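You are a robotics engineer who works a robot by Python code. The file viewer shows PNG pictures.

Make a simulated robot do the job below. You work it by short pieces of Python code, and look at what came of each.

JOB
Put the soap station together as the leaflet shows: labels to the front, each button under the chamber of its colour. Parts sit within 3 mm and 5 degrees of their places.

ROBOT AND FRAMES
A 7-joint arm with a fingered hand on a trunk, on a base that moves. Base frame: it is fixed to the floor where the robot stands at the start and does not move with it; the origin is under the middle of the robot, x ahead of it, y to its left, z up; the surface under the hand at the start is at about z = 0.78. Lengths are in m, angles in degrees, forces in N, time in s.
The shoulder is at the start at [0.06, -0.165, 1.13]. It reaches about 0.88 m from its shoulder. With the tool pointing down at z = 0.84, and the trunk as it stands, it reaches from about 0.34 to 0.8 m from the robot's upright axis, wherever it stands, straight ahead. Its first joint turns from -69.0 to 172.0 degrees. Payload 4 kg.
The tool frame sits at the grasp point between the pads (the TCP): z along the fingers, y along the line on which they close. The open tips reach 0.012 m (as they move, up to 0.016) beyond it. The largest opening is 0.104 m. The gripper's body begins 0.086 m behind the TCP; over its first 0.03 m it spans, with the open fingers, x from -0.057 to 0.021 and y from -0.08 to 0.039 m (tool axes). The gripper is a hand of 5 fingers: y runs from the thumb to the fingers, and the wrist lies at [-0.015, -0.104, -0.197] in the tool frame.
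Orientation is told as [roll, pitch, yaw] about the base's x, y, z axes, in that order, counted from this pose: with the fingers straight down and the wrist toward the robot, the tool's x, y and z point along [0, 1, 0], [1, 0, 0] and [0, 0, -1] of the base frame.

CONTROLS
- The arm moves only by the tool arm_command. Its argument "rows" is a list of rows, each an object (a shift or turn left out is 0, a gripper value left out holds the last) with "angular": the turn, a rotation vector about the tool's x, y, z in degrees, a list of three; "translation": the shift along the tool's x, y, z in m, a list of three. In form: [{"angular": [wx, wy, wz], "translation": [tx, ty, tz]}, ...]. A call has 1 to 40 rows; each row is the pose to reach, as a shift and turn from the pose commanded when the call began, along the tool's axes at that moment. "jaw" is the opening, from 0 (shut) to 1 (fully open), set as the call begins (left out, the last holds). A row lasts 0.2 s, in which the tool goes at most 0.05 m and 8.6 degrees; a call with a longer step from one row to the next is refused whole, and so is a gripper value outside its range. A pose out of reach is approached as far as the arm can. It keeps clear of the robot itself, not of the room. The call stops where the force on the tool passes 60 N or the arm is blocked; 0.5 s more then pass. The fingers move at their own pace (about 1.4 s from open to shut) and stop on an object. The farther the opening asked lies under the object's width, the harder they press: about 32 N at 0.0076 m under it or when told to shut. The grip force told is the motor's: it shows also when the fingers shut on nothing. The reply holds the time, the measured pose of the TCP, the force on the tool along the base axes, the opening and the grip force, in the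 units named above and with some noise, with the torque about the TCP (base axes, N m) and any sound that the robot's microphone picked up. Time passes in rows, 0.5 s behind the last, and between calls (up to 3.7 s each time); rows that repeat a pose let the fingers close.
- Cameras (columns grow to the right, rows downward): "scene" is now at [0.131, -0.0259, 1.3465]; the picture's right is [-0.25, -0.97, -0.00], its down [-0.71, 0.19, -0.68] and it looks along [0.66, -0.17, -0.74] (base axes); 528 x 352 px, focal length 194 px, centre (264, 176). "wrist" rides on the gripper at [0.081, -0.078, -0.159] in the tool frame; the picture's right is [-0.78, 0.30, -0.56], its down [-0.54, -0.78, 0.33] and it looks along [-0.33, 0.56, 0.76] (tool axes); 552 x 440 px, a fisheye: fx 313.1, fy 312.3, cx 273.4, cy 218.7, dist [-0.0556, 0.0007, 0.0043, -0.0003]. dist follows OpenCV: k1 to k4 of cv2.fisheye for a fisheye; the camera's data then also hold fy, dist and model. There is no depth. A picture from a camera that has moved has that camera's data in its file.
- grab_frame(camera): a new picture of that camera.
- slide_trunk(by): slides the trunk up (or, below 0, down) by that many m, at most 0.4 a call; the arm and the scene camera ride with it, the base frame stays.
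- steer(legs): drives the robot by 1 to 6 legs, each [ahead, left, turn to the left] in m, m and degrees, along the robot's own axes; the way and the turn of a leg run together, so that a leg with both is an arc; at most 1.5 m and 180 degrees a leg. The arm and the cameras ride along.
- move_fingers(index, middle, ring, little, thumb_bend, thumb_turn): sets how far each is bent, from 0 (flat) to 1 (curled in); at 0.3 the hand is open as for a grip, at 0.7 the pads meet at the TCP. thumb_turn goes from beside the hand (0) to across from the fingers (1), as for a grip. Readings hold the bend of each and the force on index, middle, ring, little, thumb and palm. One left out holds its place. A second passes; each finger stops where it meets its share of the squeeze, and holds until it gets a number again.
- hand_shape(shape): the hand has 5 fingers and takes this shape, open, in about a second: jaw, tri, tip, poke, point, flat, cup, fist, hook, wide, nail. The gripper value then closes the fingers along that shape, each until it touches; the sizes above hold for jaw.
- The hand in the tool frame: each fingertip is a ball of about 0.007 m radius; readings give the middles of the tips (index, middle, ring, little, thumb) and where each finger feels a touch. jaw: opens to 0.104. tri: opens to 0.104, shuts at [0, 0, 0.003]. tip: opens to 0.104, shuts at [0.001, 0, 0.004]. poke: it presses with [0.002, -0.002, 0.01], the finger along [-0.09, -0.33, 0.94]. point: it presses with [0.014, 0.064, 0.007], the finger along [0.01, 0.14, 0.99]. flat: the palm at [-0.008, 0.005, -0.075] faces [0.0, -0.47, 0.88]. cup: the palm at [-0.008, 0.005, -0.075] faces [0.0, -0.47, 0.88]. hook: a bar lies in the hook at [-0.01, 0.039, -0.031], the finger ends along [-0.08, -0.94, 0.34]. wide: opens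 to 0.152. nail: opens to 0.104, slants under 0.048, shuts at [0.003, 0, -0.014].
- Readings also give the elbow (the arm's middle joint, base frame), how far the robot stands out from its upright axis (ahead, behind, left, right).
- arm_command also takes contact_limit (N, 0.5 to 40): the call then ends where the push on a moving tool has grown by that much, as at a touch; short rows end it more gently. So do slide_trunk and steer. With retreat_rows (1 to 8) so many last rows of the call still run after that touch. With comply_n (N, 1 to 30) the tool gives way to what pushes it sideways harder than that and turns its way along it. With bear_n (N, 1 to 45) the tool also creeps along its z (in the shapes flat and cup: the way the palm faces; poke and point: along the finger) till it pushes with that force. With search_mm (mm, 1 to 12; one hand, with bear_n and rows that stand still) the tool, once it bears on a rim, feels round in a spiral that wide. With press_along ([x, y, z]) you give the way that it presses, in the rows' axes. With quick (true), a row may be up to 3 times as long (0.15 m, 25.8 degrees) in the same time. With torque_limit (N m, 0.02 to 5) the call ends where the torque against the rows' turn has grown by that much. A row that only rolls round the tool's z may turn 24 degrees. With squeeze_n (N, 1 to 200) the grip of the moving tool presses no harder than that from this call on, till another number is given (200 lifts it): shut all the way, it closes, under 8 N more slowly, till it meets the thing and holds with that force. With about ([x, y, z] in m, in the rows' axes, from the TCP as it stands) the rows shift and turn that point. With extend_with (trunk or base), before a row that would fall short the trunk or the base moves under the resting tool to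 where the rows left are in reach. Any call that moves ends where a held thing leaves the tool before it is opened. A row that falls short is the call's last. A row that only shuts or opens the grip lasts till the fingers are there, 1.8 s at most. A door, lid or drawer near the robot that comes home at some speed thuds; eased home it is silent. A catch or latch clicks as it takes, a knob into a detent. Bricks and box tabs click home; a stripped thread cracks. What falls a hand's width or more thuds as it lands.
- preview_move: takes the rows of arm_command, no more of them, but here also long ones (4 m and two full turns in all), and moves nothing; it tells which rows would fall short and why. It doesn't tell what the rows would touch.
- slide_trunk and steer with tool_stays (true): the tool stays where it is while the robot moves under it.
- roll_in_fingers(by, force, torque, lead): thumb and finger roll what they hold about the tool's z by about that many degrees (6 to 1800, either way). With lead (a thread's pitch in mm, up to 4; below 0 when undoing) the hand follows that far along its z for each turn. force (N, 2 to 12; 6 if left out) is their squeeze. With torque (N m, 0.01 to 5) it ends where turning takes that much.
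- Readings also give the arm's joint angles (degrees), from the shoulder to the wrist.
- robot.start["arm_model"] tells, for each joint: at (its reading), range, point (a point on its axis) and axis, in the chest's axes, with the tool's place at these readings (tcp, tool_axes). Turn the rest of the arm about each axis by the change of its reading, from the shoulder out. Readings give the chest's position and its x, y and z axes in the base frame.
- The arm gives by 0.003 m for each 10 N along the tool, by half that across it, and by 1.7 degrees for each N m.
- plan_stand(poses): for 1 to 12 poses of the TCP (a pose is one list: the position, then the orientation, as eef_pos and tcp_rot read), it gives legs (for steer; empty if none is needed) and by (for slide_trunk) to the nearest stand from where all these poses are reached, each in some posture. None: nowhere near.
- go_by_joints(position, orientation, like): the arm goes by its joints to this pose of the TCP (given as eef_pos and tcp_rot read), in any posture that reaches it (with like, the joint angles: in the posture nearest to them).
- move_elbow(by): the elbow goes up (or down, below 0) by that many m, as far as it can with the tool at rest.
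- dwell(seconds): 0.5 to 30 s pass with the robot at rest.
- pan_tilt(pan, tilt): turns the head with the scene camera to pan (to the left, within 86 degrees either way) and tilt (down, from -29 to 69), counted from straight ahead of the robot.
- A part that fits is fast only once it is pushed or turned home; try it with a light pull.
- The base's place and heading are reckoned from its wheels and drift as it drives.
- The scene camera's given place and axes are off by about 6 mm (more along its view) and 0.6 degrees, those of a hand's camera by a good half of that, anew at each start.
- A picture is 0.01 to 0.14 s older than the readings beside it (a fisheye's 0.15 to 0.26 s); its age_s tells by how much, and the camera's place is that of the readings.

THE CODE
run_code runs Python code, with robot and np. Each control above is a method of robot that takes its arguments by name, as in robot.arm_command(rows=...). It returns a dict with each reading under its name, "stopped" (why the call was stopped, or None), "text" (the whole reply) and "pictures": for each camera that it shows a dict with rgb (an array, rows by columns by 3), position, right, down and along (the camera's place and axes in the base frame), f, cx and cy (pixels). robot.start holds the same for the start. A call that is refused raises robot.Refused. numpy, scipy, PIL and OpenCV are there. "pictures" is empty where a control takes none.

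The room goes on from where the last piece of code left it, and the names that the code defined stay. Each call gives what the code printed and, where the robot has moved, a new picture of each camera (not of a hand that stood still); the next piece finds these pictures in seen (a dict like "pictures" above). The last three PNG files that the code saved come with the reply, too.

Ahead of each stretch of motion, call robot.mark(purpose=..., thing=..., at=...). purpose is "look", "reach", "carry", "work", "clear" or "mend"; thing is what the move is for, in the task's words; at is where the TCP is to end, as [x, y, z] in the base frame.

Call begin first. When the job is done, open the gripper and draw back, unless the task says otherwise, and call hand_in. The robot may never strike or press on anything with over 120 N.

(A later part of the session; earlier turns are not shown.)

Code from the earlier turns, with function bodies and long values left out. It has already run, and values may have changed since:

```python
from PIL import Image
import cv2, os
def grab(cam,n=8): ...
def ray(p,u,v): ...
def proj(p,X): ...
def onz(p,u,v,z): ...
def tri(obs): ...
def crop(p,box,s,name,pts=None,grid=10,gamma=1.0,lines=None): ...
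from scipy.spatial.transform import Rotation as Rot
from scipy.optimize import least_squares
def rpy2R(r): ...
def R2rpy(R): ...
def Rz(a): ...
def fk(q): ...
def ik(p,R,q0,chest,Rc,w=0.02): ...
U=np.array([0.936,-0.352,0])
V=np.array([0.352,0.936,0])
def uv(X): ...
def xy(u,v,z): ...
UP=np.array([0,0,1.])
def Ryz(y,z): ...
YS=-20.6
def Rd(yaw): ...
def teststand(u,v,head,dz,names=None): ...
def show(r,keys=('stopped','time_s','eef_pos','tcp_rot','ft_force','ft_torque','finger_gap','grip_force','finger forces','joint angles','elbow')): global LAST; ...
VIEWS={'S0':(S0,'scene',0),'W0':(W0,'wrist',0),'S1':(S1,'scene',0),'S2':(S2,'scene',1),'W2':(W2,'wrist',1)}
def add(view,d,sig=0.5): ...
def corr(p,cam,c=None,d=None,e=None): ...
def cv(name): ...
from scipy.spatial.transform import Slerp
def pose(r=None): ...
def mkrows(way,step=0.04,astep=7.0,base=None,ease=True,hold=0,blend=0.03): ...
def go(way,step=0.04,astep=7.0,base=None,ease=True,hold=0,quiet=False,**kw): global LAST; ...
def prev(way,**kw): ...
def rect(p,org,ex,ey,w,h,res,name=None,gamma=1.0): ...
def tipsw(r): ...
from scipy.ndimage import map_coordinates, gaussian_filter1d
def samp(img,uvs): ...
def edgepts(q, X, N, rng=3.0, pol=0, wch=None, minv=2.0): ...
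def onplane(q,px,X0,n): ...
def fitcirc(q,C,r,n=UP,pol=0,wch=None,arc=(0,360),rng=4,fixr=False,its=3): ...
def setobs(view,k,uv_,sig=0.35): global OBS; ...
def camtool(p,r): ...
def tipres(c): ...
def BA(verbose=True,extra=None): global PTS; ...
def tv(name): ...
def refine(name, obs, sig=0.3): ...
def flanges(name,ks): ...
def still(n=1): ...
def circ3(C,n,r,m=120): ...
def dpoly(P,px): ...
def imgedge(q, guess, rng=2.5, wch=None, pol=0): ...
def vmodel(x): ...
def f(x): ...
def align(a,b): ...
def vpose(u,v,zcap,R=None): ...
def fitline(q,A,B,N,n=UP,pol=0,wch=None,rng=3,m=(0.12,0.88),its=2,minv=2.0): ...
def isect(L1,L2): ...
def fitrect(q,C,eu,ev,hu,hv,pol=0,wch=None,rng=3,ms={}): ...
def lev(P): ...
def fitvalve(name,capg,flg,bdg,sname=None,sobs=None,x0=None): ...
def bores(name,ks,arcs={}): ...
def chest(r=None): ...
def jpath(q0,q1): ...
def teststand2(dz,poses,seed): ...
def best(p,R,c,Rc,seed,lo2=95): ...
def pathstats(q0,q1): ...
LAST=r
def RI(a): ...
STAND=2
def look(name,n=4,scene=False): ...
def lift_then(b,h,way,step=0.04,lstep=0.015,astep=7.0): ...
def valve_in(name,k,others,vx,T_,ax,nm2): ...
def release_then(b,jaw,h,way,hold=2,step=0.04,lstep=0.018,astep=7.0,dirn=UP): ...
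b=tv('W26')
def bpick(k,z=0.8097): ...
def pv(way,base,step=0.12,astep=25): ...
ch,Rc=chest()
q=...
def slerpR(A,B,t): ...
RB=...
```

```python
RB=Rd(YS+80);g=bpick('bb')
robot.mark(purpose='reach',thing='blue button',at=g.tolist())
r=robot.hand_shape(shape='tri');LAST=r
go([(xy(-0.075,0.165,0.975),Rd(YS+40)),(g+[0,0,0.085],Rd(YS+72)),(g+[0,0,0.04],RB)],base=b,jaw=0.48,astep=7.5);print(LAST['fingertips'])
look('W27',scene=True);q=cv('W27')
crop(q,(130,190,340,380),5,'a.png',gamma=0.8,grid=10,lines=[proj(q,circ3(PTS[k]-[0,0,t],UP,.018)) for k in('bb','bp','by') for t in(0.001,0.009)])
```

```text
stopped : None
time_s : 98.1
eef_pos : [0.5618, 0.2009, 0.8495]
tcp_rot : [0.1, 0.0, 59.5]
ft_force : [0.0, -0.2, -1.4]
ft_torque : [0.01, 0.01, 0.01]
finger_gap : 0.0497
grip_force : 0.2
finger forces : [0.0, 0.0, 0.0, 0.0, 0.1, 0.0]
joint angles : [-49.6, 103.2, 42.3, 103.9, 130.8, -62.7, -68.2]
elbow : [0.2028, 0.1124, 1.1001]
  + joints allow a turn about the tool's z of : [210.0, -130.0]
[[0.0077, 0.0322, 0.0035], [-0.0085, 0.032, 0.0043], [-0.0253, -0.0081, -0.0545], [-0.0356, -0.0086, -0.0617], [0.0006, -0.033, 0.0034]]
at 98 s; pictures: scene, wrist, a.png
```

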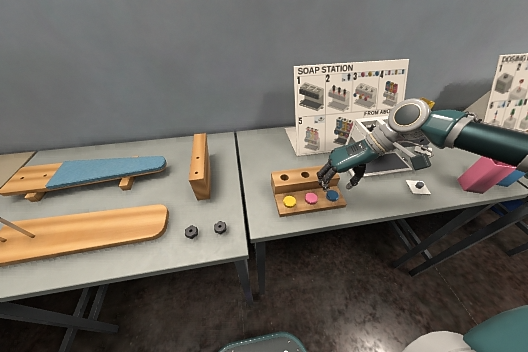

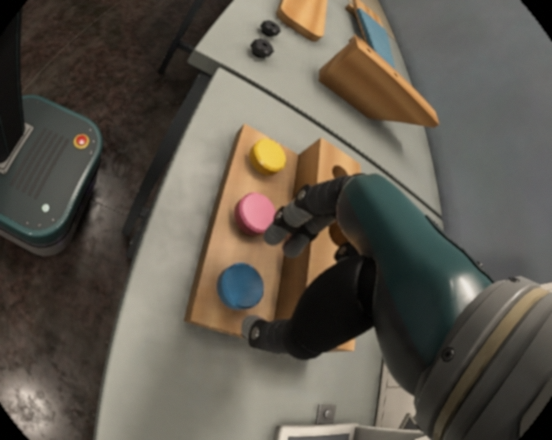

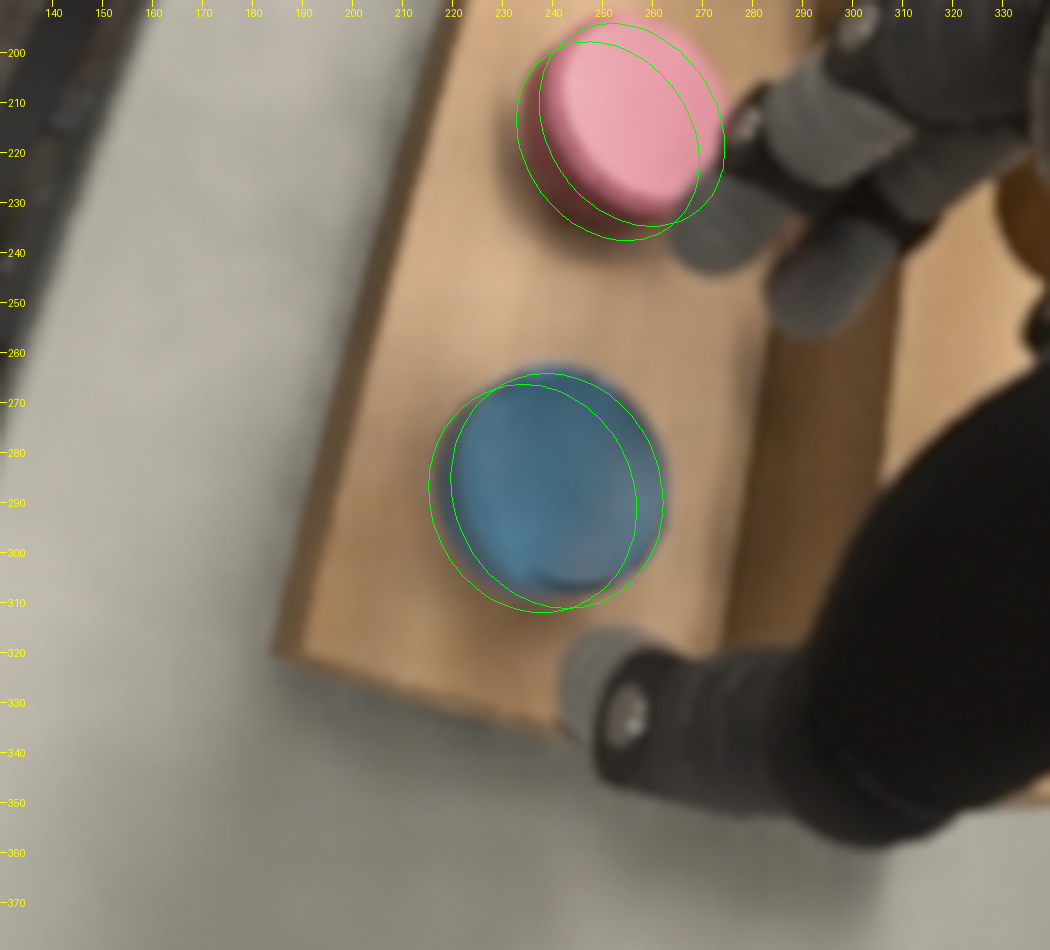

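```python
BW={'bb':[-1,0,1],'bp':[0.35,-1,0.65],'by':[0.3,0.7,-1]}
def dischull(q,C,ax,r=0.018,t=0.010):
    P=np.r_[proj(q,circ3(C,ax,r-0.0018,72)),proj(q,circ3(C+ax*0.0018,ax,r,72)),proj(q,circ3(C+ax*t,ax,r,72))]
    H=cv2.convexHull(P.astype(np.float32))[:,0].astype(float);return np.r_[H,H[:1]]
def hulledges(q,H,w,rng=3.5,minv=3):
    d=np.r_[0,np.cumsum(np.linalg.norm(np.diff(H,axis=0),axis=1))];ss=np.arange(0,d[-1],2.0)
    f=lambda s:np.c_[np.interp(s%d[-1],d,H[:,0]),np.interp(s%d[-1],d,H[:,1])]
    a=f(ss);t=f(ss+1.5)-f(ss-1.5);t/=np.linalg.norm(t,axis=1)[:,None];n=np.c_[-t[:,1],t[:,0]];n*=np.sign(((a-a.mean(0))*n).sum(1))[:,None]
    s=np.arange(-rng-2,rng+2.01,0.1)
    prof=np.mean([samp(q['rgb'].astype(float),a[:,None]+s[None,:,None]*n[:,None]+k*t[:,None]) for k in(-.7,0,.7)],0)
    prof=prof/(prof.sum(-1,keepdims=True)+30)*400
    G=-(gaussian_filter1d(prof,7,axis=1,order=1)*10)@np.array(w,float);m=abs(s)<=rng;G=G[:,m];i=G.argmax(1);ok=(G.max(1)>minv)&(i>0)&(i<m.sum()-1)
    return (a+s[m][i][:,None]*n)[ok]
def fitdisc(q,C,k,its=3,rng=4):
    C=C.copy();r=0.018
    for it in range(its):
        px=hulledges(q,dischull(q,C,-UP,r),BW[k],rng if it==0 else 2.5)
        s=least_squares(lambda x:dpoly(dischull(q,C+np.r_[x[:2],0]/1000,-UP,x[2]/1000),px),[0,0,r*1000],loss='cauchy',f_scale=0.4,diff_step=None,x_scale=1,jac='3-point') if False else None
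        f=lambda x:dpoly(dischull(q,C+np.r_[x[:2],0]/1000,-UP,x[2]/1000),px)
        x=gn(f,np.array([0,0,r*1000]),0.5);C=C+np.r_[x[:2],0]/1000;r=x[2]/1000
    return C,r,px,np.median(abs(f(np.r_[0,0,x[2]])))
def gn(f,x,c=0.5,its=8,h=0.1,nrob=None):
    x=np.array(x,float)
    for i in range(its):
        r=f(x);J=np.array([(f(x+h*e)-f(x-h*e))/(2*h) for e in np.eye(len(x))]).T
        w=1/(1+(r/(c*(3 if i<2 else 1)))**2)
        if nrob is not None: w[nrob:]=1
        x=x-np.linalg.solve(J.T@(J*w[:,None])+1e-6*np.eye(len(x)),J.T@(w*r))
    return x
ap=[]
for v,ks in(('W27',['bb','bp','by']),('W17',['bb','bp','by']),('W16',['bp','by']),('W4',['bb','bp','by']),('W23',['by','bp']),('W22',['by','bp']),('W3',['bb']),('W9',['bb','bp','by']),('W2',['bb'])):
    q=cv(v)
    for k in ks:
        C,r_,px,e=fitdisc(q,PTS[k],k);print(v,k,((C-PTS[k])*1000).round(1),round(r_*2000,1),round(e,2),len(px));setobs(v,k,proj(q,C),0.45)
        if v=='W27': ap+=list(px)
add('W27',{'rFR':(189.5,320.5)},0.8)
BA(['f1','f2','by','bp','bb','rFL','rFR','bore1','bore2','bore3','hole1','hole2','hole3'],lev)
q=cv('W27');crop(q,(170,125,320,330),5,'a.png',gamma=0.8,grid=10,pts=ap,lines=[dischull(q,PTS[k],-UP) for k in('bb','bp','by')])
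```

```text
W27 bb [1.5 1.3 0. ] 34.8 0.31 72
W27 bp [2.9 3.3 0. ] 35.2 0.35 60
W27 by [3.1 3.6 0. ] 36.6 0.4 57
W17 bb [-0.3 -1.8  0. ] 35.9 0.29 68
W17 bp [-0.2 -1.2  0. ] 36.2 0.18 80
W17 by [-0.  -0.2  0. ] 36.4 0.2 86
W16 bp [-0.3 -1.   0. ] 36.2 0.1 62
W16 by [-0.3 -0.3  0. ] 36.9 0.2 65
W4 bb [-0.7 -1.5  0. ] 35.3 0.11 68
W4 bp [-0.4 -0.3  0. ] 36.7 0.2 74
W4 by [0.1 0.7 0. ] 37.6 0.2 75
W23 by [-0.2 -0.6  0. ] 36.5 0.1 82
W23 bp [-0.6 -1.7  0. ] 36.5 0.2 72
W22 by [ 0.2 -0.5  0. ] 36.4 0.11 71
W22 bp [-0.2 -1.4  0. ] 36.1 0.1 63
W3 bb [0.7 0.1 0. ] 36.3 0.2 48
W9 bb [-1.  -1.2  0. ] 35.4 0.1 60
W9 bp [-0.7 -0.1  0. ] 36.7 0.19 64
W9 by [0.  0.8 0. ] 37.8 0.2 65
W2 bb [1.8 0.9 0. ] 36.0 0.11 34
cal {'scene': array([ 7.1622,  2.2373,  4.8239, -0.1128,  0.1799, -0.0578]), 'wrist': array([-0.665 , -2.7888, -5.906 ,  0.1066,  0.2003,  0.1684])} {0: array([ 2.9045,  3.5608, -0.0156]), 1: array([0., 0., 0.]), 2: array([-0.8954, -0.7985,  0.0356])} 
sd [1.43 1.59 1.19 0.14 0.13 0.09 0.49 0.55 0.99 0.11 0.1  0.08 1.04 0.96
 0.14 0.47 0.38 0.09] 
tips [-0.5 -0.7 -0.1 -1.8  1.1  0.5  1.1  1.6 -0.7  0.2  0.7  1.3 -0.4 -0.2]
S0 rms 0.15 ve [ 0.06  0.2   0.01  0.04 -0.01  0.03] []
S1 rms 0.23 ve [ 0.04  0.15 -0.01  0.04  0.    0.01] []
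S10 rms 0.15 ve [-0.03 -0.05  0.02 -0.01  0.   -0.  ] []
S18 rms 0.3 ve [-0.05  0.03 -0.01 -0.01  0.01 -0.01] []
S2 rms 0.14 ve [-0.12 -0.08 -0.14 -0.01  0.03 -0.01] []
S26 rms 0.15 ve [-0.11 -0.14  0.01 -0.01  0.01 -0.03] []
W0 rms 0.24 ve [-0.09 -0.36 -0.08 -0.05  0.01 -0.02] []
W10 rms 0.17 ve [ 1.07  2.04  0.44  0.11 -0.1   0.02] []
W11 rms 0.18 ve [ 0.    0.17  0.27  0.02 -0.01  0.  ] []
W12 rms 0.1 ve [-0.36  0.15  0.02  0.01  0.02  0.  ] []
W13 rms 0.02 ve [-0.1  -0.11 -0.09 -0.01  0.01 -0.  ] []
W14 rms 0.14 ve [-0.05 -0.61 -0.2  -0.05  0.01 -0.02] []
W16 rms 0.2 ve [ 0.21  0.09  0.22 -0.   -0.02 -0.  ] []
W17 rms 0.21 ve [ 0.06  0.8   0.14  0.03  0.   -0.  ] []
W18 rms 0.23 ve [-0.38 -0.53 -0.18 -0.04  0.03 -0.01] []
W19 rms 0.03 ve [-0.15 -0.1  -0.03 -0.01  0.01 -0.  ] []
W2 rms 0.25 ve [ 0.17  0.01  0.29 -0.02 -0.03  0.03] []
W20 rms 0.14 ve [ 0.    1.27 -0.19  0.05  0.    0.02] []
W21 rms 0.09 ve [ 0.09  0.53 -0.07  0.03 -0.    0.01] []
W22 rms 0.08 ve [-0.44 -0.3   0.14 -0.02  0.03 -0.02] []
W23 rms 0.06 ve [ 0.49 -0.15  0.15 -0.01 -0.03  0.01] []
W24 rms 0.22 ve [ 0.42 -0.92  0.39 -0.08 -0.04  0.  ] []
W27 rms 0.41 ve [-0.13 -0.26 -0.3  -0.04  0.02  0.03] []
W3 rms 0.21 ve [-0.36 -0.24 -0.14  0.02  0.03 -0.03] []
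W4 rms 0.32 ve [ 1.11 -0.09  0.4   0.   -0.07 -0.02] []
W5 rms 0.1 ve [-0.29 -1.01  0.07 -0.05  0.02 -0.04] []
W7 rms 0.1 ve [-1.47  0.4  -0.56  0.03  0.07  0.  ] []
W8 rms 0.16 ve [ 0.07  0.3  -0.36  0.02  0.01  0.01] []
W9 rms 0.14 ve [ 0.37 -0.16 -0.23 -0.01 -0.03  0.02] []
bb [0.5605 0.2028 0.8133] [-0.1436  0.2129  0.8133] [0.6 0.6 0.9]
bore1 [0.6309 0.0193 0.9256] [-0.0132  0.0659  0.9256] [0.6 0.6 1. ]
bore2 [ 0.6061 -0.048   0.9257] [-0.0127 -0.0058  0.9257] [0.6 0.6 1. ]
bore3 [ 0.5809 -0.1152  0.9257] [-0.0126 -0.0776  0.9257] [0.8 0.8 1.1]
bp [0.583  0.2636 0.8134] [-0.1439  0.2777  0.8134] [0.6 0.6 0.9]
by [0.6056 0.3243 0.8133] [-0.1442  0.3424  0.8133] [0.6 0.6 0.9]
f1 [0.6711 0.3002 0.8381] [-0.0744  0.343   0.8381] [0.6 0.6 0.9]
f2 [0.6486 0.2394 0.8379] [-0.074   0.2782  0.8379] [0.5 0.6 0.9]
hole1 [0.5841 0.037  0.911 ] [-0.0632  0.0659  0.911 ] [0.7 0.7 1.1]
hole2 [ 0.559  -0.0307  0.9112] [-0.0629 -0.0062  0.9112] [0.8 0.8 1.1]
hole3 [ 0.5339 -0.0982  0.9111] [-0.0626 -0.0782  0.9111] [0.8 0.8 1.1]
rFL [0.5908 0.3671 0.7967] [-0.1731  0.3773  0.7967] [0.8 0.8 2. ]
rFR [0.5211 0.1801 0.797 ] [-0.1725  0.1777  0.797 ] [0.6 0.7 1.1]
at 98 s; pictures: a.png
```

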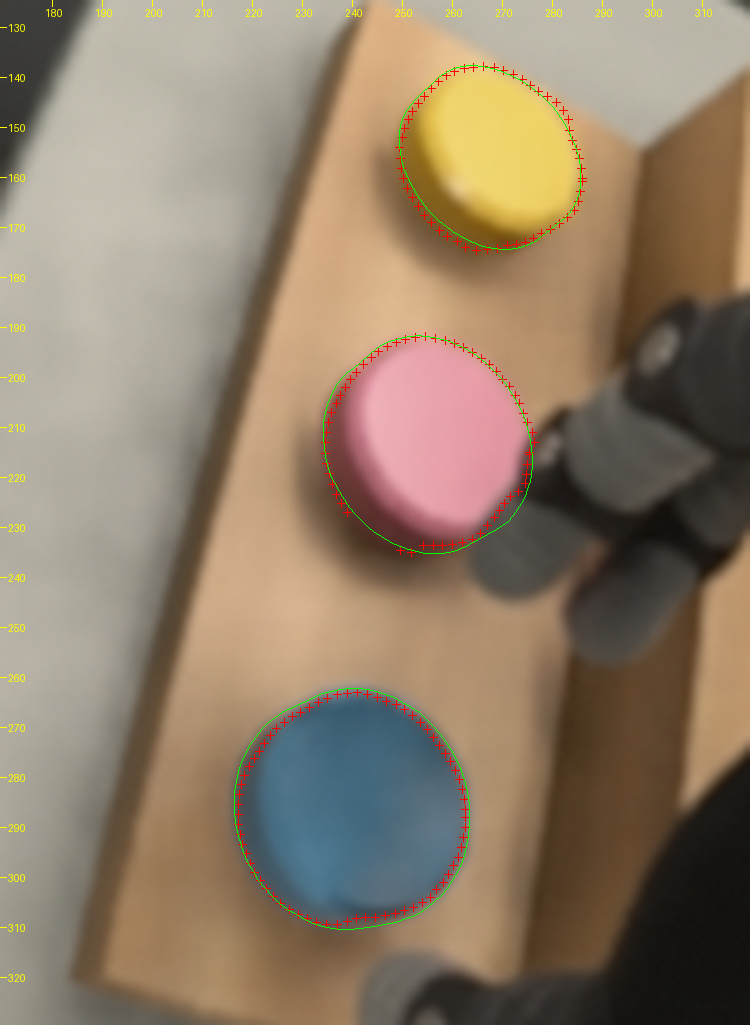

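```python
b=tv('W27');g=bpick('bb',0.8117)
robot.mark(purpose='reach',thing='blue button',at=g.tolist())
go([(g+[0,0,0.012],RB)],step=0.015,base=b,quiet=True)
go([(g,RB)],step=0.005,base=(g+[0,0,0.012],RB),contact_limit=3)
def discs(name,ks):
    o=[]
    for k in ks:
        q=cv(name);C,r_,px,e=fitdisc(q,PTS[k],k);o.append((PTS[k],proj(q,C)));setobs(name,k,proj(q,C),0.45);print(k,((C-PTS[k])*1000).round(1),round(r_*2000,1),round(e,2))
    refine(name,o,0.45)
look('W28');discs('W28',['bb','bp','by']);b=tv('W28');print('button top in tool',b[1].T@(PTS['bb']-b[0]),R2rpy(b[1]))
q=cv('W28');crop(q,(200,200,330,350),6,'a.png',gamma=0.8,grid=10,lines=[dischull(q,PTS['bb'],-UP)])
```

```text
stopped : None
time_s : 100.2
eef_pos : [0.5616, 0.202, 0.8131]
tcp_rot : [-0.2, 0.0, 59.5]
ft_force : [-0.1, -0.1, 0.1]
ft_torque : [0.0, 0.0, 0.0]
finger_gap : 0.0497
grip_force : 0.2
finger forces : [0.0, 0.0, 0.1, 0.0, 0.0, 0.1]
joint angles : [-53.8, 104.2, 39.4, 103.7, 131.2, -56.5, -72.6]
elbow : [0.2119, 0.1114, 1.1016]
  + joints allow a turn about the tool's z of : [200.0, -130.0]
bb [ 0.6 -0.9  0. ] 35.2 0.21
bp [ 1.9 -2.1  0. ] 38.0 0.19
by [ 1.  -1.8  0. ] 36.8 0.31
W28 ve [-1.09  0.85  0.44  0.03  0.03  0.11] res px [ 0.6  0.5 -1.1 -0.9  0.  -0.1]
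button top in tool [-0.      0.0014 -0.0004] [-0.1367 -0.0542 59.5029]
at 100 s; pictures: scene, wrist, a.png
```

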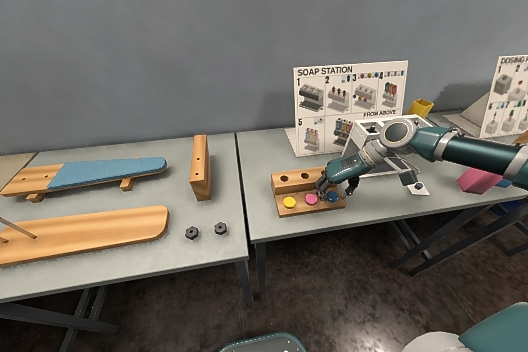

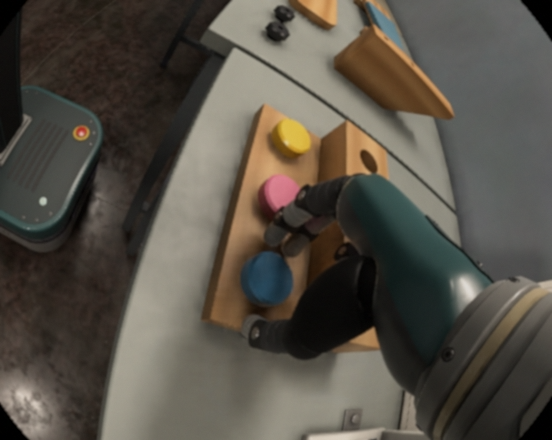

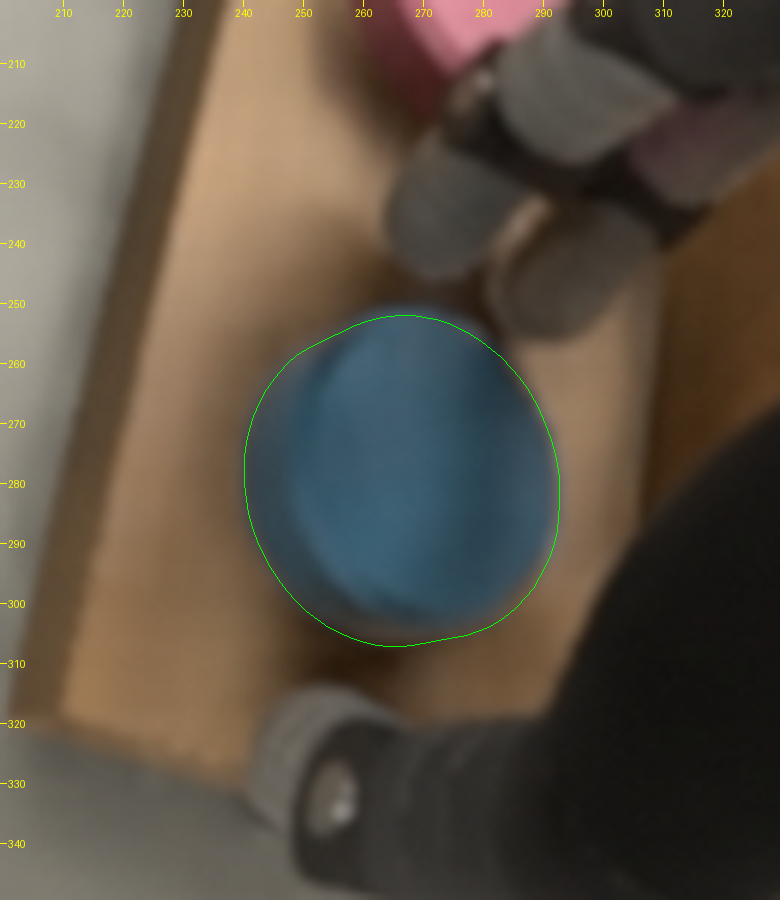

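```python
r=robot.arm_command(rows=[{'translation':[0,0.0005,0.0012]}]*6,jaw=0.0,squeeze_n=20);show(r);print(r['fingertips'])
look('W29');q=cv('W29');crop(q,(200,200,330,350),6,'a.png',gamma=0.6,grid=10)
```

```text
stopped : None
time_s : 101.9
eef_pos : [0.5616, 0.202, 0.8116]
tcp_rot : [-0.2, 0.0, 59.5]
ft_force : [-0.9, 1.0, 0.4]
ft_torque : [0.02, -0.02, 0.0]
finger_gap : 0.0268
grip_force : 19.8
finger forces : [9.3, 8.8, 0.0, 0.0, 17.9, 0.0]
joint angles : [-54.0, 104.3, 39.4, 103.7, 131.3, -56.2, -72.7]
elbow : [0.2139, 0.1075, 1.1016]
  + mean force : [0.26, 0.31, 0.11]
  + touch : [[0.007, 0.017, 0.0039], [-0.0082, 0.0167, 0.0044], None, None, [-0.0003, -0.0166, 0.0038]]
  + joints allow a turn about the tool's z of : [200.0, -130.0]
[[0.0088, 0.0211, 0.0035], [-0.0098, 0.0212, 0.0041], [-0.0254, -0.0064, -0.0594], [-0.0357, -0.0075, -0.0653], [-0.0004, -0.0218, 0.0027]]
at 102 s; pictures: scene, wrist, a.png
```

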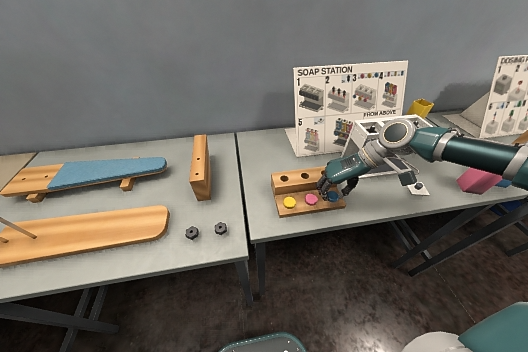

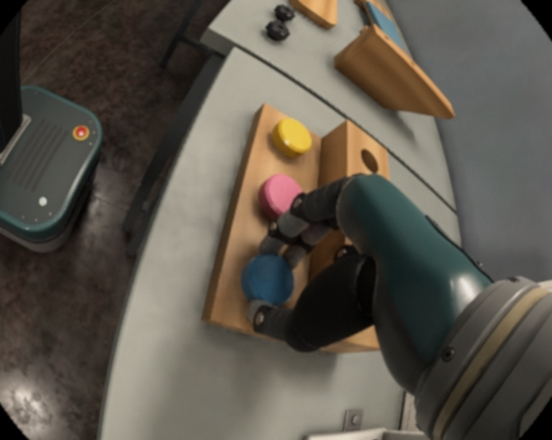

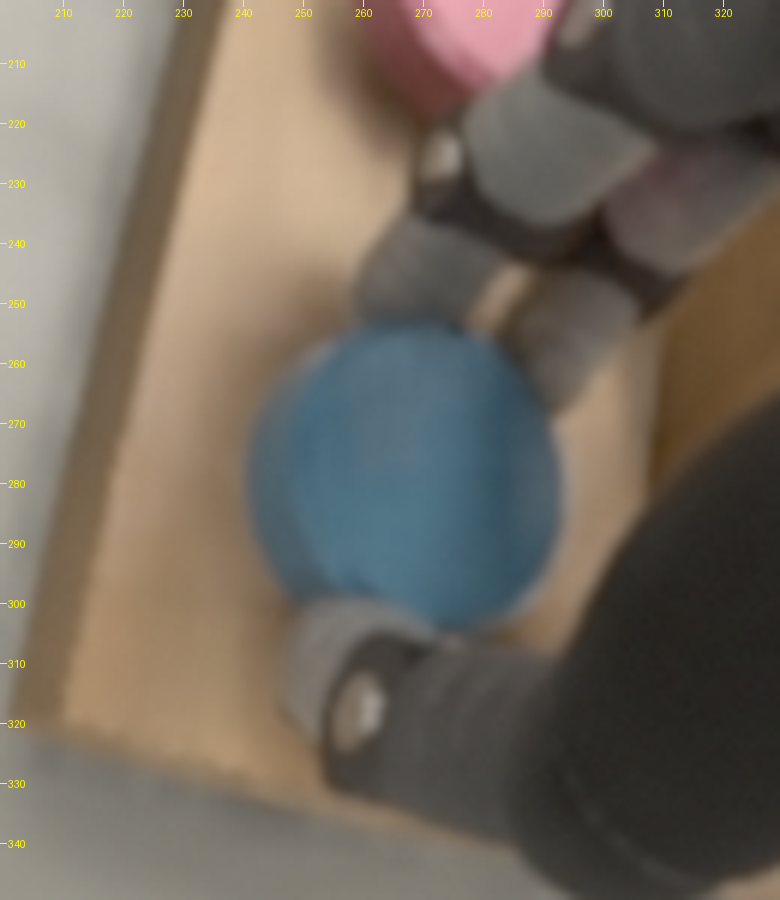

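```python
def lift_then(b,h,way,step=0.04,lstep=0.015,astep=7.0):
    p,R=b;n=int(np.ceil(h/lstep));rows=[{'translation':(R.T@np.array([0,0,h*f])).tolist()} for f in np.r_[0.4/n,np.arange(1,n+1)/n]]
    for x in mkrows(way,step,astep,base=(p+[0,0,h],R)):
        x['translation']=(np.array(x['translation'])+R.T@np.array([0,0,h])).tolist();rows.append(x)
    return rows
discs('W29',['by']);b=tv('W29')
# station axes from the fitted holes
hv=PTS['hole1']-PTS['hole3']+PTS['bore1']-PTS['bore3'];hv[2]=0;VS=hv/np.linalg.norm(hv);US=np.cross(VS,UP);print(np.degrees(np.arctan2(US[1],US[0])))
def RI(a): return Ryz(VS*np.cos(np.radians(a))-UP*np.sin(np.radians(a)),US)
RH=RI(14);H=PTS['hole1']
robot.mark(purpose='carry',thing='blue button',at=(H-0.012*US).tolist())
rows=lift_then(b,0.035,[(xy(-0.155,0.15,0.895),slerpR(RB,RH,0.5)),(H-0.07*US,RH)],astep=6.5)
print(len(rows),robot.preview_move(rows=rows)['text'])
r=robot.arm_command(rows=rows);show(r);print(r['fingertips'])
look('W30',scene=True);q=cv('W30');print(uv(tv('W30')[0]),uv(H-0.07*US))
crop(q,(120,130,360,400),4,'a.png',gamma=0.6,grid=10,lines=[proj(q,circ3(PTS[k],US,.005)) for k in('hole1','hole2','hole3')])
crop(VIEWS['S30'][0],(355,120,445,200),12,'b.png',gamma=0.7,grid=5)
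```

```text
by [ 1.6 -0.9  0. ] 37.1 0.29
W29 ve [-0.89  0.75 -0.15  0.02  0.04  0.06] res px [-0.2 -0.2]
-20.36614741225618
20 every row is in reach
fingertips at the last pose, as now bent (base frame): [[0.53, 0.077, 0.897], [0.531, 0.081, 0.916], [0.463, 0.081, 0.937], [0.458, 0.085, 0.948], [0.515, 0.04, 0.917]]
stopped : None
time_s : 106.3
eef_pos : [0.5181, 0.0612, 0.9129]
tcp_rot : [-90.0, 14.1, 70.0]
ft_force : [-0.4, -0.2, 0.8]
ft_torque : [0.03, 0.0, -0.01]
finger_gap : 0.025
grip_force : 20.4
finger forces : [9.8, 9.0, 0.1, 0.1, 19.5, 0.1]
joint angles : [-22.0, 42.7, 48.6, 107.3, 116.8, -65.0, -159.1]
elbow : [0.0887, 0.2455, 0.8325]
  + touch : [[0.008, 0.0161, 0.0036], [-0.0081, 0.0159, 0.0042], None, None, [0.0004, -0.0167, 0.0031]]
  + joints allow a turn about the tool's z of : [200.0, -200.0]
[[0.0093, 0.0199, 0.0043], [-0.0086, 0.0201, 0.004], [-0.025, -0.0049, -0.0659], [-0.0367, -0.0048, -0.0708], [-0.0004, -0.0218, 0.0027]]
[-0.1327  0.0647  0.9132] [-0.1332  0.0656  0.911 ]
at 106 s; pictures: scene, wrist, a.png, b.png
```

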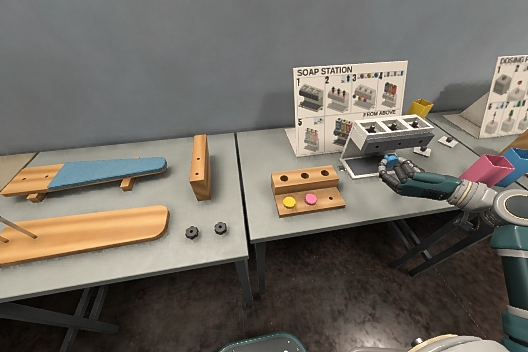

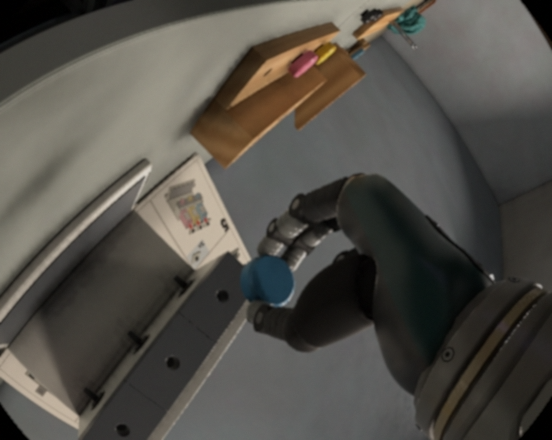

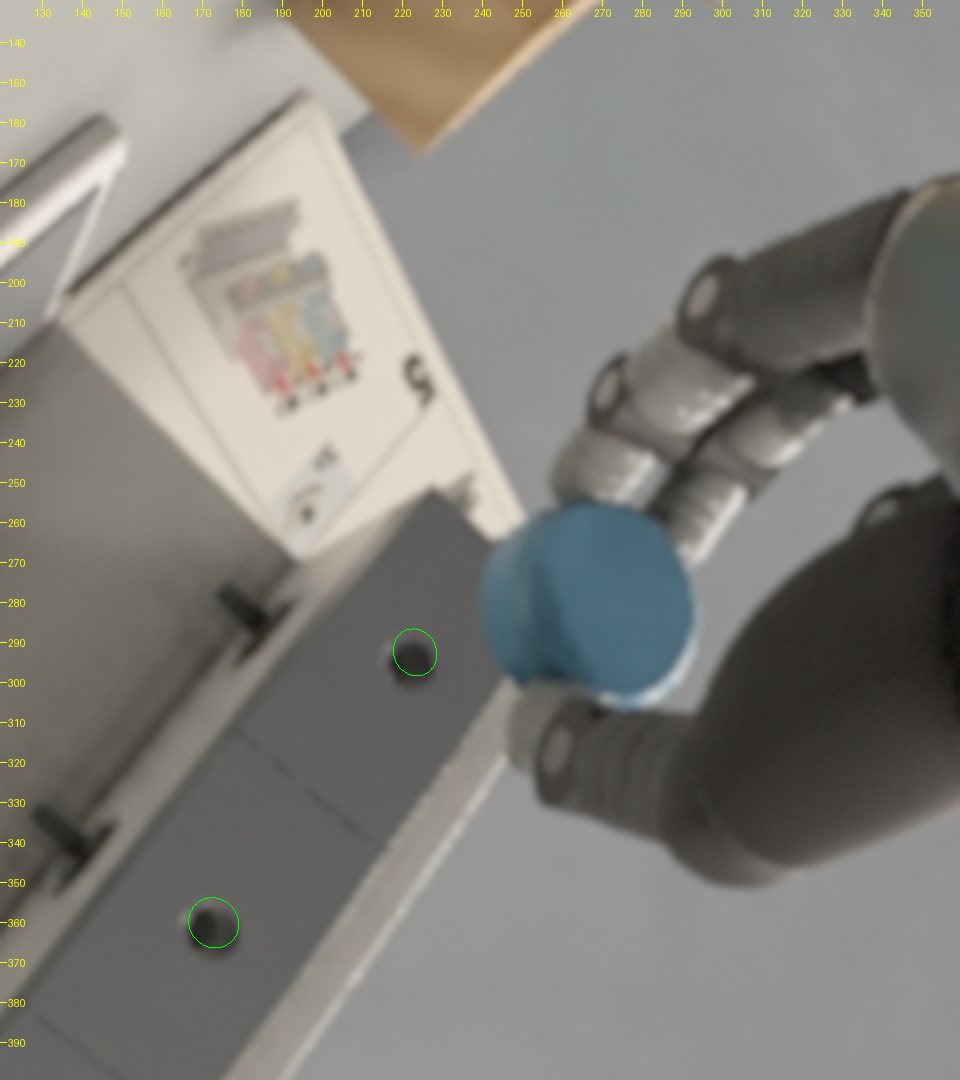

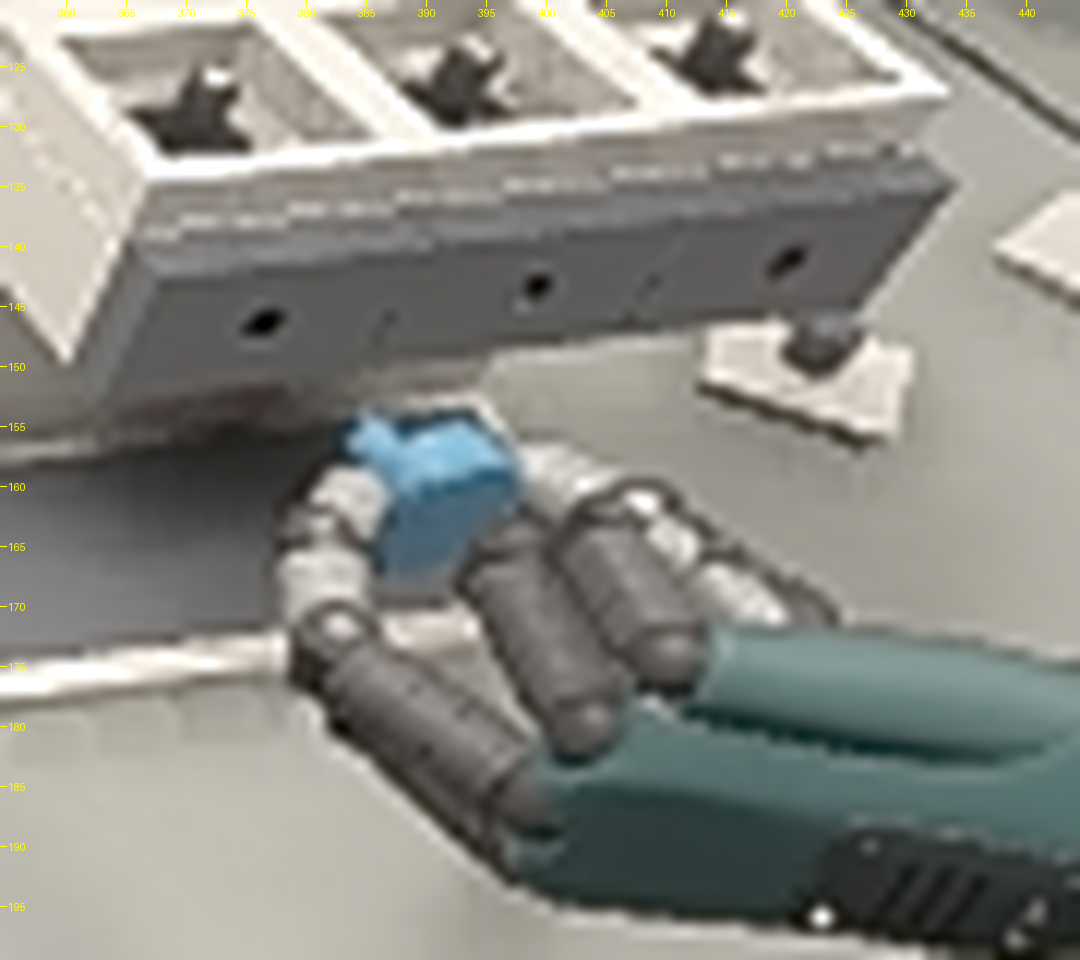

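```python
W30=VIEWS['W30'][0];VIEWS['W30']=(grab('wrist',16),'wrist',STAND);q=cv('W30')
def stretch(p,box,s,name,lo=None,hi=None,**kw):
    a=p['rgb'].astype(float);sub=a[box[1]:box[3],box[0]:box[2]];lo=sub.min() if lo is None else lo;hi=sub.max() if hi is None else hi
    crop((a-lo)/(hi-lo)*255,box,s,name,**kw)
ims=[]
for k in('hole1','hole2','hole3'):
    c=proj(q,PTS[k]).round().astype(int);box=(c[0]-13,min(c[1]-12,440-28),c[0]+13,min(c[1]+16,440));stretch(q,box,14,'t.png',grid=5);ims.append(Image.open('t.png').copy())
im=Image.new('RGB',(sum(i.width for i in ims),ims[0].height));x=0
for i in ims: im.paste(i,(x,0));x+=i.width
im.save('a.png');os.remove('t.png')
crop(q,(228,240,308,320),11,'b.png',gamma=0.6,grid=5)
crop(q,(260,30,345,95),11,'c.png',gamma=0.7,grid=5)
```

```text
at 106 s; pictures: a.png, b.png, c.png
```

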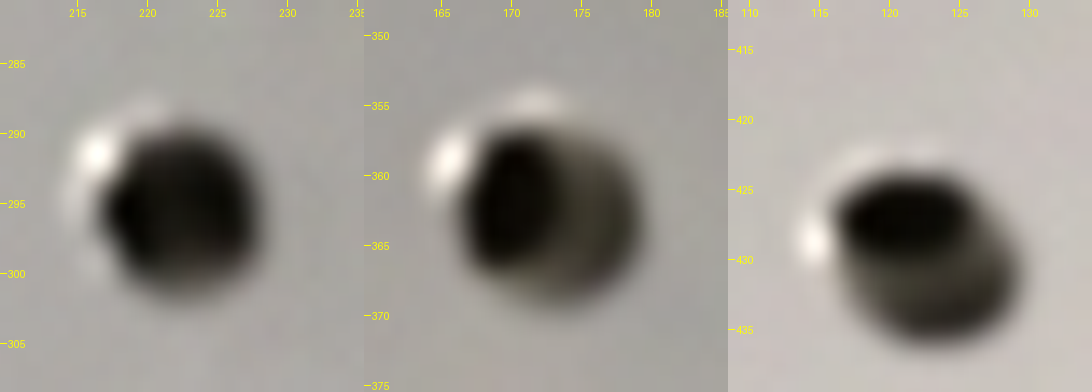

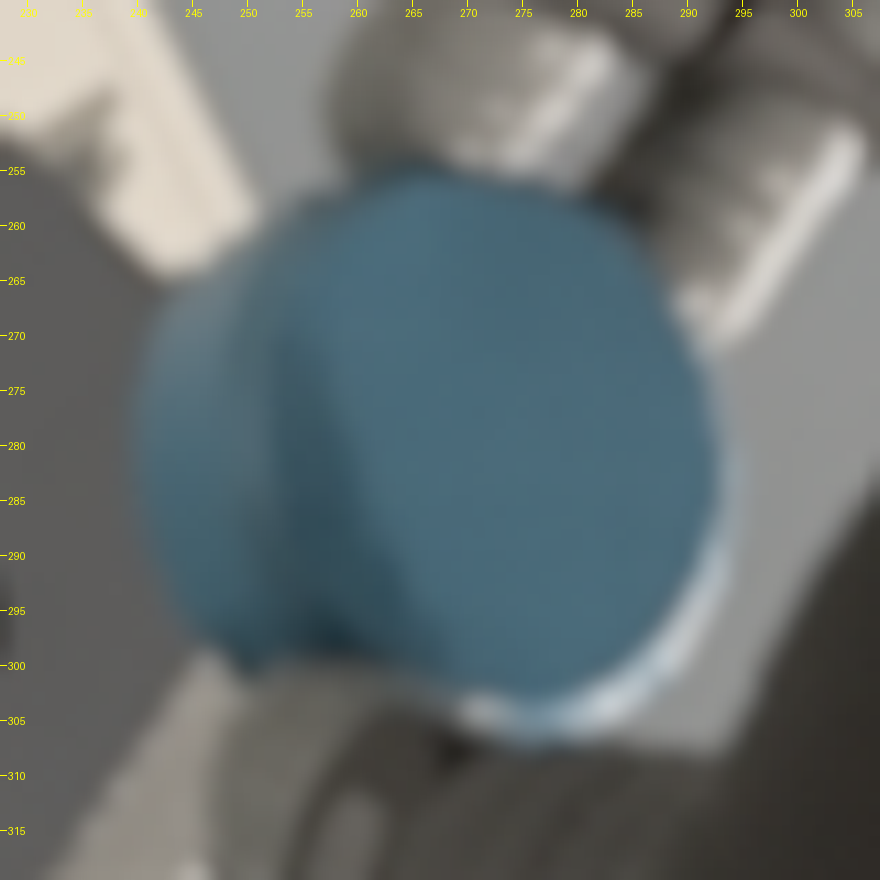

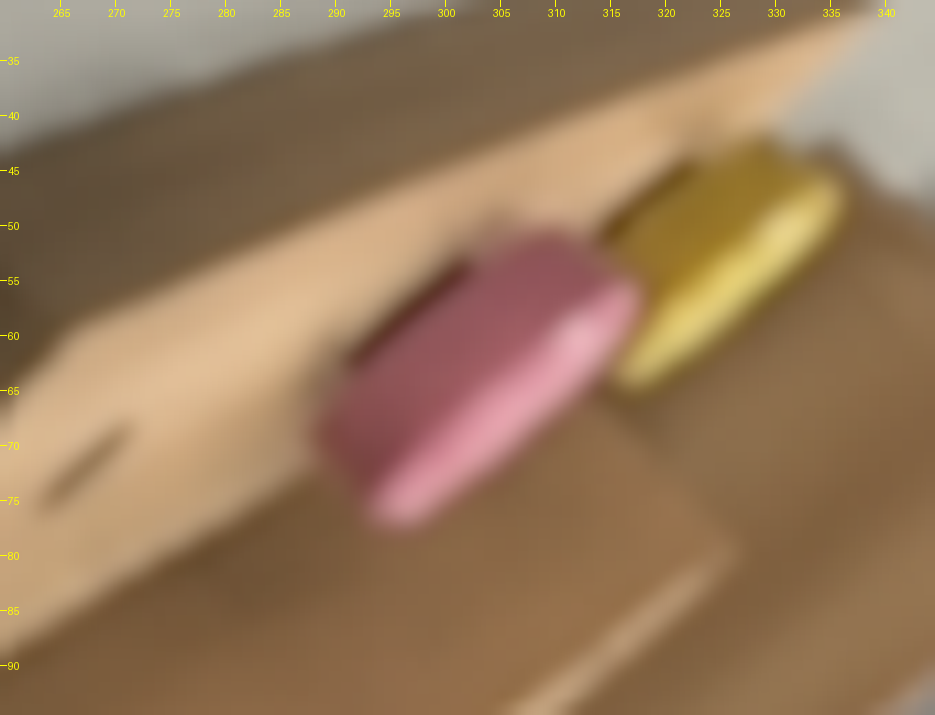

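```python
add('W30',{'hole1':(221.6,294.8),'hole2':(172.1,362.3),'hole3':(122.1,429.2)},0.4)
add('W30',{'tiFL':(145,175)},0.8)
add('S30',{'hole1':(376.4,146.3),'hole2':(399.2,143.2),'hole3':(420,141.2)},0.45)
BA(['bore1','bore2','bore3','hole1','hole2','hole3'],lev)
def heldbtn(name,k,excl=(),x0=(-0.4,0.5,-1.7,0,0),zs=0.7,png='a.png'):
    q=cv(name);tp,tR=tv(name)
    def md(x):
        ax=tR@np.array([np.radians(x[3]),np.radians(x[4]),1]);return tp+tR@x[:3]/1000,ax/np.linalg.norm(ax)
    x=np.r_[x0,18.]
    for it in range(2):
        C,ax=md(x);px=hulledges(q,dischull(q,C,ax,x[5]/1000),BW[k],3.5 if it==0 else 2.5)
        tps=proj(q,tp+np.array(LAST['fingertips'])[[4]]@tR.T);px=px[np.linalg.norm(px-tps[0]-[2,0],axis=1)>17]
        f=lambda x:np.r_[dpoly(dischull(q,*md(x),x[5]/1000),px)/0.5/2,(x[:5]-x0)/[1,1,zs,2,2],(x[5]-18)/.5]
        x=gn(f,x,0.6,nrob=len(px))
    C,ax=md(x);print('button in tool',x.round(1),'rms',np.median(abs(f(x)[:len(px)])).round(2))
    crop(q,(228,240,308,320),9,png,gamma=0.6,grid=5,pts=px,lines=[dischull(q,C,ax,x[5]/1000),proj(q,circ3(C,ax,x[5]/1000-0.0018))])
    return x,C,ax
bx,C,ax=heldbtn('W30','bb')
print(uv(C),uv(C+ax*0.026),uv(PTS['hole1']))
qs=cv('S30');crop(qs,(370,138,410,175),22,'b.png',gamma=0.7,grid=5,pts=[proj(qs,C+ax*t) for t in(0,.01,.02,.03)],lines=[proj(qs,circ3(C+ax*t,ax,.018)) for t in (.001,.01)])
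```

```text
cal {'scene': array([ 7.2057,  1.9666,  4.9371, -0.0954,  0.1703, -0.0677]), 'wrist': array([-0.509 , -3.1287, -5.8042,  0.1331,  0.2013,  0.1602])} {0: array([ 3.1523,  3.2991, -0.0067]), 1: array([0., 0., 0.]), 2: array([-0.9661, -0.6497,  0.068 ])} 
sd [1.35 1.55 1.01 0.14 0.12 0.09 0.47 0.5  0.66 0.1  0.1  0.07 1.   0.9
 0.14 0.45 0.38 0.09] 
tips [-0.8  0.1 -0.4 -1.   0.9  0.9  1.   2.1 -0.9  0.8  0.5  1.8 -0.5  0.2]
S0 rms 0.15 ve [ 0.05  0.25 -0.02  0.05 -0.    0.04] []
S1 rms 0.24 ve [ 0.08  0.06  0.01  0.02 -0.01  0.  ] []
S10 rms 0.17 ve [-0.01 -0.05  0.02 -0.01  0.   -0.  ] []
S18 rms 0.29 ve [-0.03  0.03  0.   -0.01  0.01 -0.01] []
S2 rms 0.15 ve [-0.12 -0.08 -0.13 -0.01  0.03 -0.01] []
S26 rms 0.15 ve [-0.06 -0.14  0.02 -0.01  0.   -0.03] []
S30 rms 0.23 ve [-0.01 -0.01  0.02 -0.   -0.   -0.  ] []
W0 rms 0.26 ve [-0.13 -0.31 -0.1  -0.04  0.02 -0.02] []
W10 rms 0.17 ve [ 1.06  2.09  0.46  0.11 -0.1   0.02] []
W11 rms 0.18 ve [ 0.    0.21  0.27  0.02 -0.01  0.01] []
W12 rms 0.1 ve [-0.35  0.19  0.04  0.01  0.02  0.01] []
W13 rms 0.02 ve [-0.08 -0.08 -0.07 -0.01  0.01 -0.  ] []
W14 rms 0.14 ve [-0.05 -0.57 -0.2  -0.04  0.01 -0.02] []
W16 rms 0.2 ve [ 0.37 -0.03  0.23 -0.01 -0.03 -0.  ] []
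W17 rms 0.22 ve [ 0.25  0.65  0.13  0.03 -0.01 -0.01] []
W18 rms 0.22 ve [-0.37 -0.62 -0.15 -0.04  0.03 -0.01] []
W19 rms 0.04 ve [-0.11 -0.19  0.   -0.01  0.01 -0.01] []
W2 rms 0.25 ve [ 0.17 -0.05  0.26 -0.02 -0.03  0.03] []
W20 rms 0.13 ve [ 0.06  1.14 -0.16  0.05  0.    0.02] []
W21 rms 0.07 ve [ 0.13  0.42 -0.04  0.03 -0.01  0.01] []
W22 rms 0.06 ve [-0.28 -0.48  0.19 -0.04  0.02 -0.01] []
W23 rms 0.07 ve [ 0.67 -0.34  0.2  -0.02 -0.04  0.01] []
W24 rms 0.23 ve [ 0.42 -1.03  0.41 -0.09 -0.04  0.  ] []
W27 rms 0.45 ve [ 0.2  -0.73 -0.3  -0.06  0.    0.  ] []
W28 rms 0.59 ve [-0.55  0.43  0.22  0.02  0.02  0.06] []
W29 rms 0.18 ve [-0.43  0.26 -0.17  0.    0.03  0.03] []
W3 rms 0.21 ve [-0.4  -0.29 -0.04  0.02  0.03 -0.03] []
W30 rms 0.26 ve [-0.22  0.7  -0.36  0.01  0.01  0.05] []
W4 rms 0.33 ve [ 1.11 -0.1   0.38  0.   -0.07 -0.02] []
W5 rms 0.1 ve [-0.29 -1.02  0.07 -0.05  0.02 -0.04] []
W7 rms 0.1 ve [-1.47  0.39 -0.55  0.03  0.07  0.  ] []
W8 rms 0.16 ve [ 0.07  0.29 -0.36  0.02  0.    0.01] []
W9 rms 0.17 ve [ 0.36 -0.16 -0.26 -0.01 -0.03  0.01] []
bore1 [0.6312 0.0192 0.9259] [-0.0128  0.0659  0.9259] [0.6 0.5 0.8]
bore2 [ 0.6064 -0.0481  0.9259] [-0.0123 -0.0058  0.9259] [0.5 0.4 0.8]
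bore3 [ 0.5814 -0.1153  0.926 ] [-0.0121 -0.0775  0.926 ] [0.7 0.6 0.8]
hole1 [0.5847 0.0365 0.911 ] [-0.0624  0.0657  0.911 ] [0.6 0.5 0.6]
hole2 [ 0.5594 -0.0311  0.9114] [-0.0623 -0.0065  0.9114] [0.7 0.5 0.6]
hole3 [ 0.5344 -0.098   0.9113] [-0.0621 -0.0778  0.9113] [0.7 0.6 0.6]
button in tool [-0.1 -0.3 -1.4 -0.2  0.1 17.9] rms 0.56
[-0.1348  0.0652  0.9129] [-0.1088  0.0656  0.9129] [-0.0624  0.0657  0.911 ]
at 106 s; pictures: a.png, b.png
```

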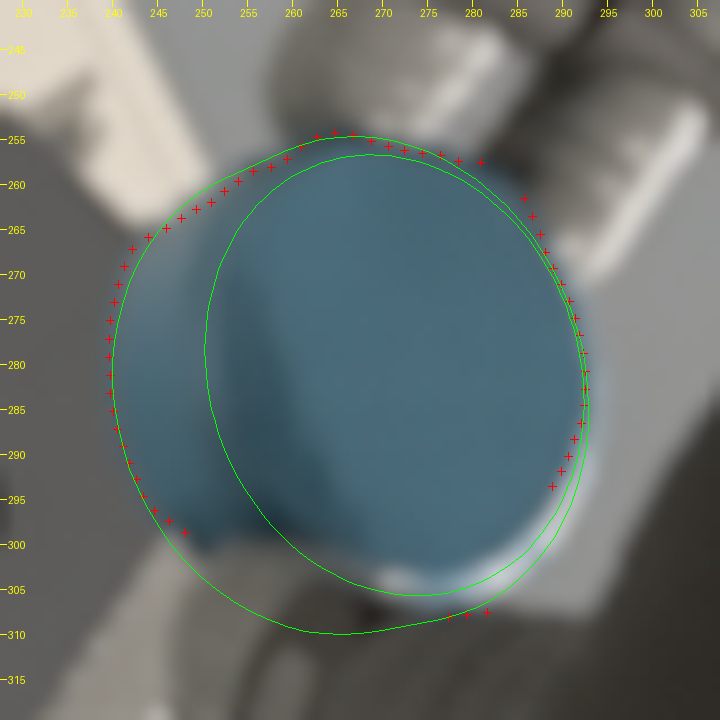

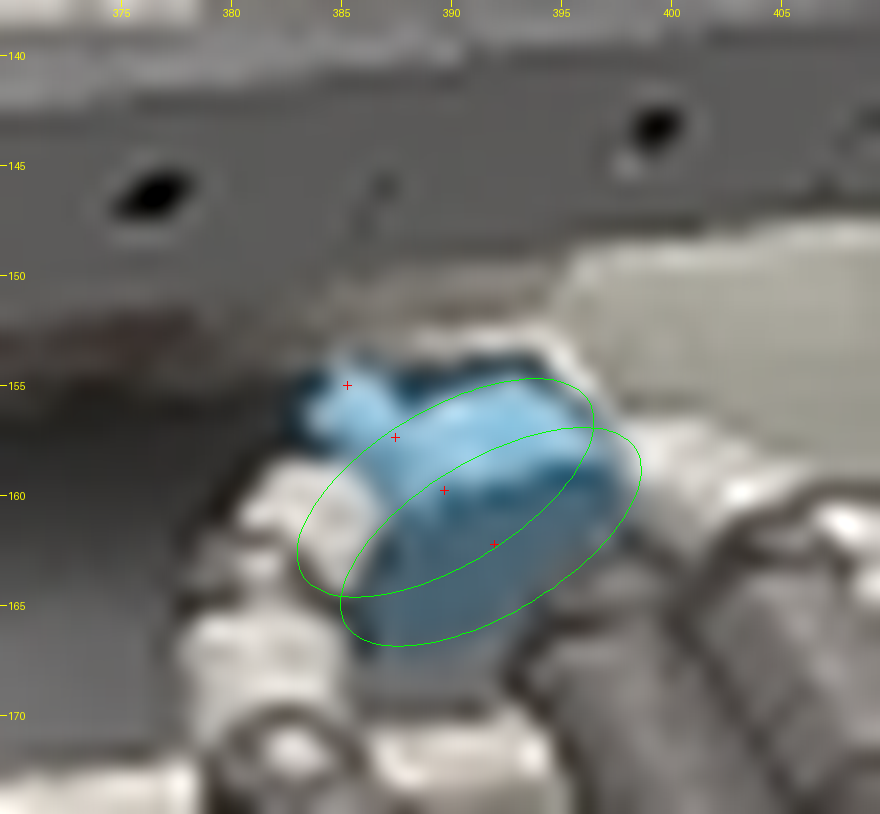

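```python
def holeC(q,k,rng=3.0):
    # centre of the dark opening, bias taken from the first close view
    c=proj(q,PTS[k]);img=q['rgb'].astype(float).mean(-1)
    for it in range(3):
        R_=np.linalg.norm(proj(q,PTS[k]+0.0085*UP)-proj(q,PTS[k]));yy,xx=np.mgrid[:img.shape[0],:img.shape[1]];d=np.hypot(xx-c[0],yy-c[1])
        bg=np.median(img[(d>R_)&(d<R_+3)]);w=np.clip(abs(img-bg)/(0.18*bg),0,1)*(d<R_);w[w<0.3]=0
        c=np.array([(w*xx).sum(),(w*yy).sum()])/w.sum()
    return c
q=cv('W30');print([holeC(q,k) for k in('hole1','hole2','hole3')])
def btn_target(name,bx,k,gap):
    b=tv(name);axt=np.array([np.radians(bx[3]),np.radians(bx[4]),1]);axt/=np.linalg.norm(axt)
    R=align(b[1]@axt,US)@b[1];tip=bx[:3]/1000+axt*0.028
    return b,(PTS[k]-gap*US-R@tip,R)
b,tg=btn_target('W30',bx,'hole1',0.004)
go([tg],step=0.015,base=b)
look('W31',8,scene=True);q=cv('W31')
o=[(PTS[k],holeC(q,k)) for k in('hole2',)];print(o,proj(q,PTS['hole2']))
crop(q,(120,200,320,440),4,'a.png',gamma=0.6,grid=10,lines=[proj(q,circ3(PTS[k],US,.006)) for k in('hole1','hole2','hole3')],pts=[x[1] for x in o])
qs=cv('S31');crop(qs,(360,130,410,175),18,'b.png',gamma=0.7,grid=5,pts=[proj(qs,PTS['hole1'])])
```

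```text
[array([222.0894, 295.4373]), array([172.4123, 362.5591]), array([122.4721, 430.0607])]
stopped : None
time_s : 107.6
eef_pos : [0.5577, 0.0492, 0.908]
tcp_rot : [-89.9, 14.0, 69.5]
ft_force : [0.5, 0.3, 0.2]
ft_torque : [-0.03, 0.0, 0.0]
finger_gap : 0.025
grip_force : 19.6
finger forces : [9.8, 9.1, 0.1, 0.0, 19.4, 0.0]
joint angles : [-15.5, 45.8, 41.0, 103.2, 114.7, -61.5, -158.8]
elbow : [0.1107, 0.2284, 0.8335]
  + touch : [[0.008, 0.016, 0.0043], [-0.0077, 0.0162, 0.0036], None, None, [-0.0003, -0.0163, 0.0033]]
  + joints allow a turn about the tool's z of : [200.0, -200.0]
[(array([ 0.5594, -0.0311,  0.9114]), array([190.4575, 367.7181]))] [190.8954 370.2539]
at 108 s; pictures: scene, wrist, a.png, b.png
```

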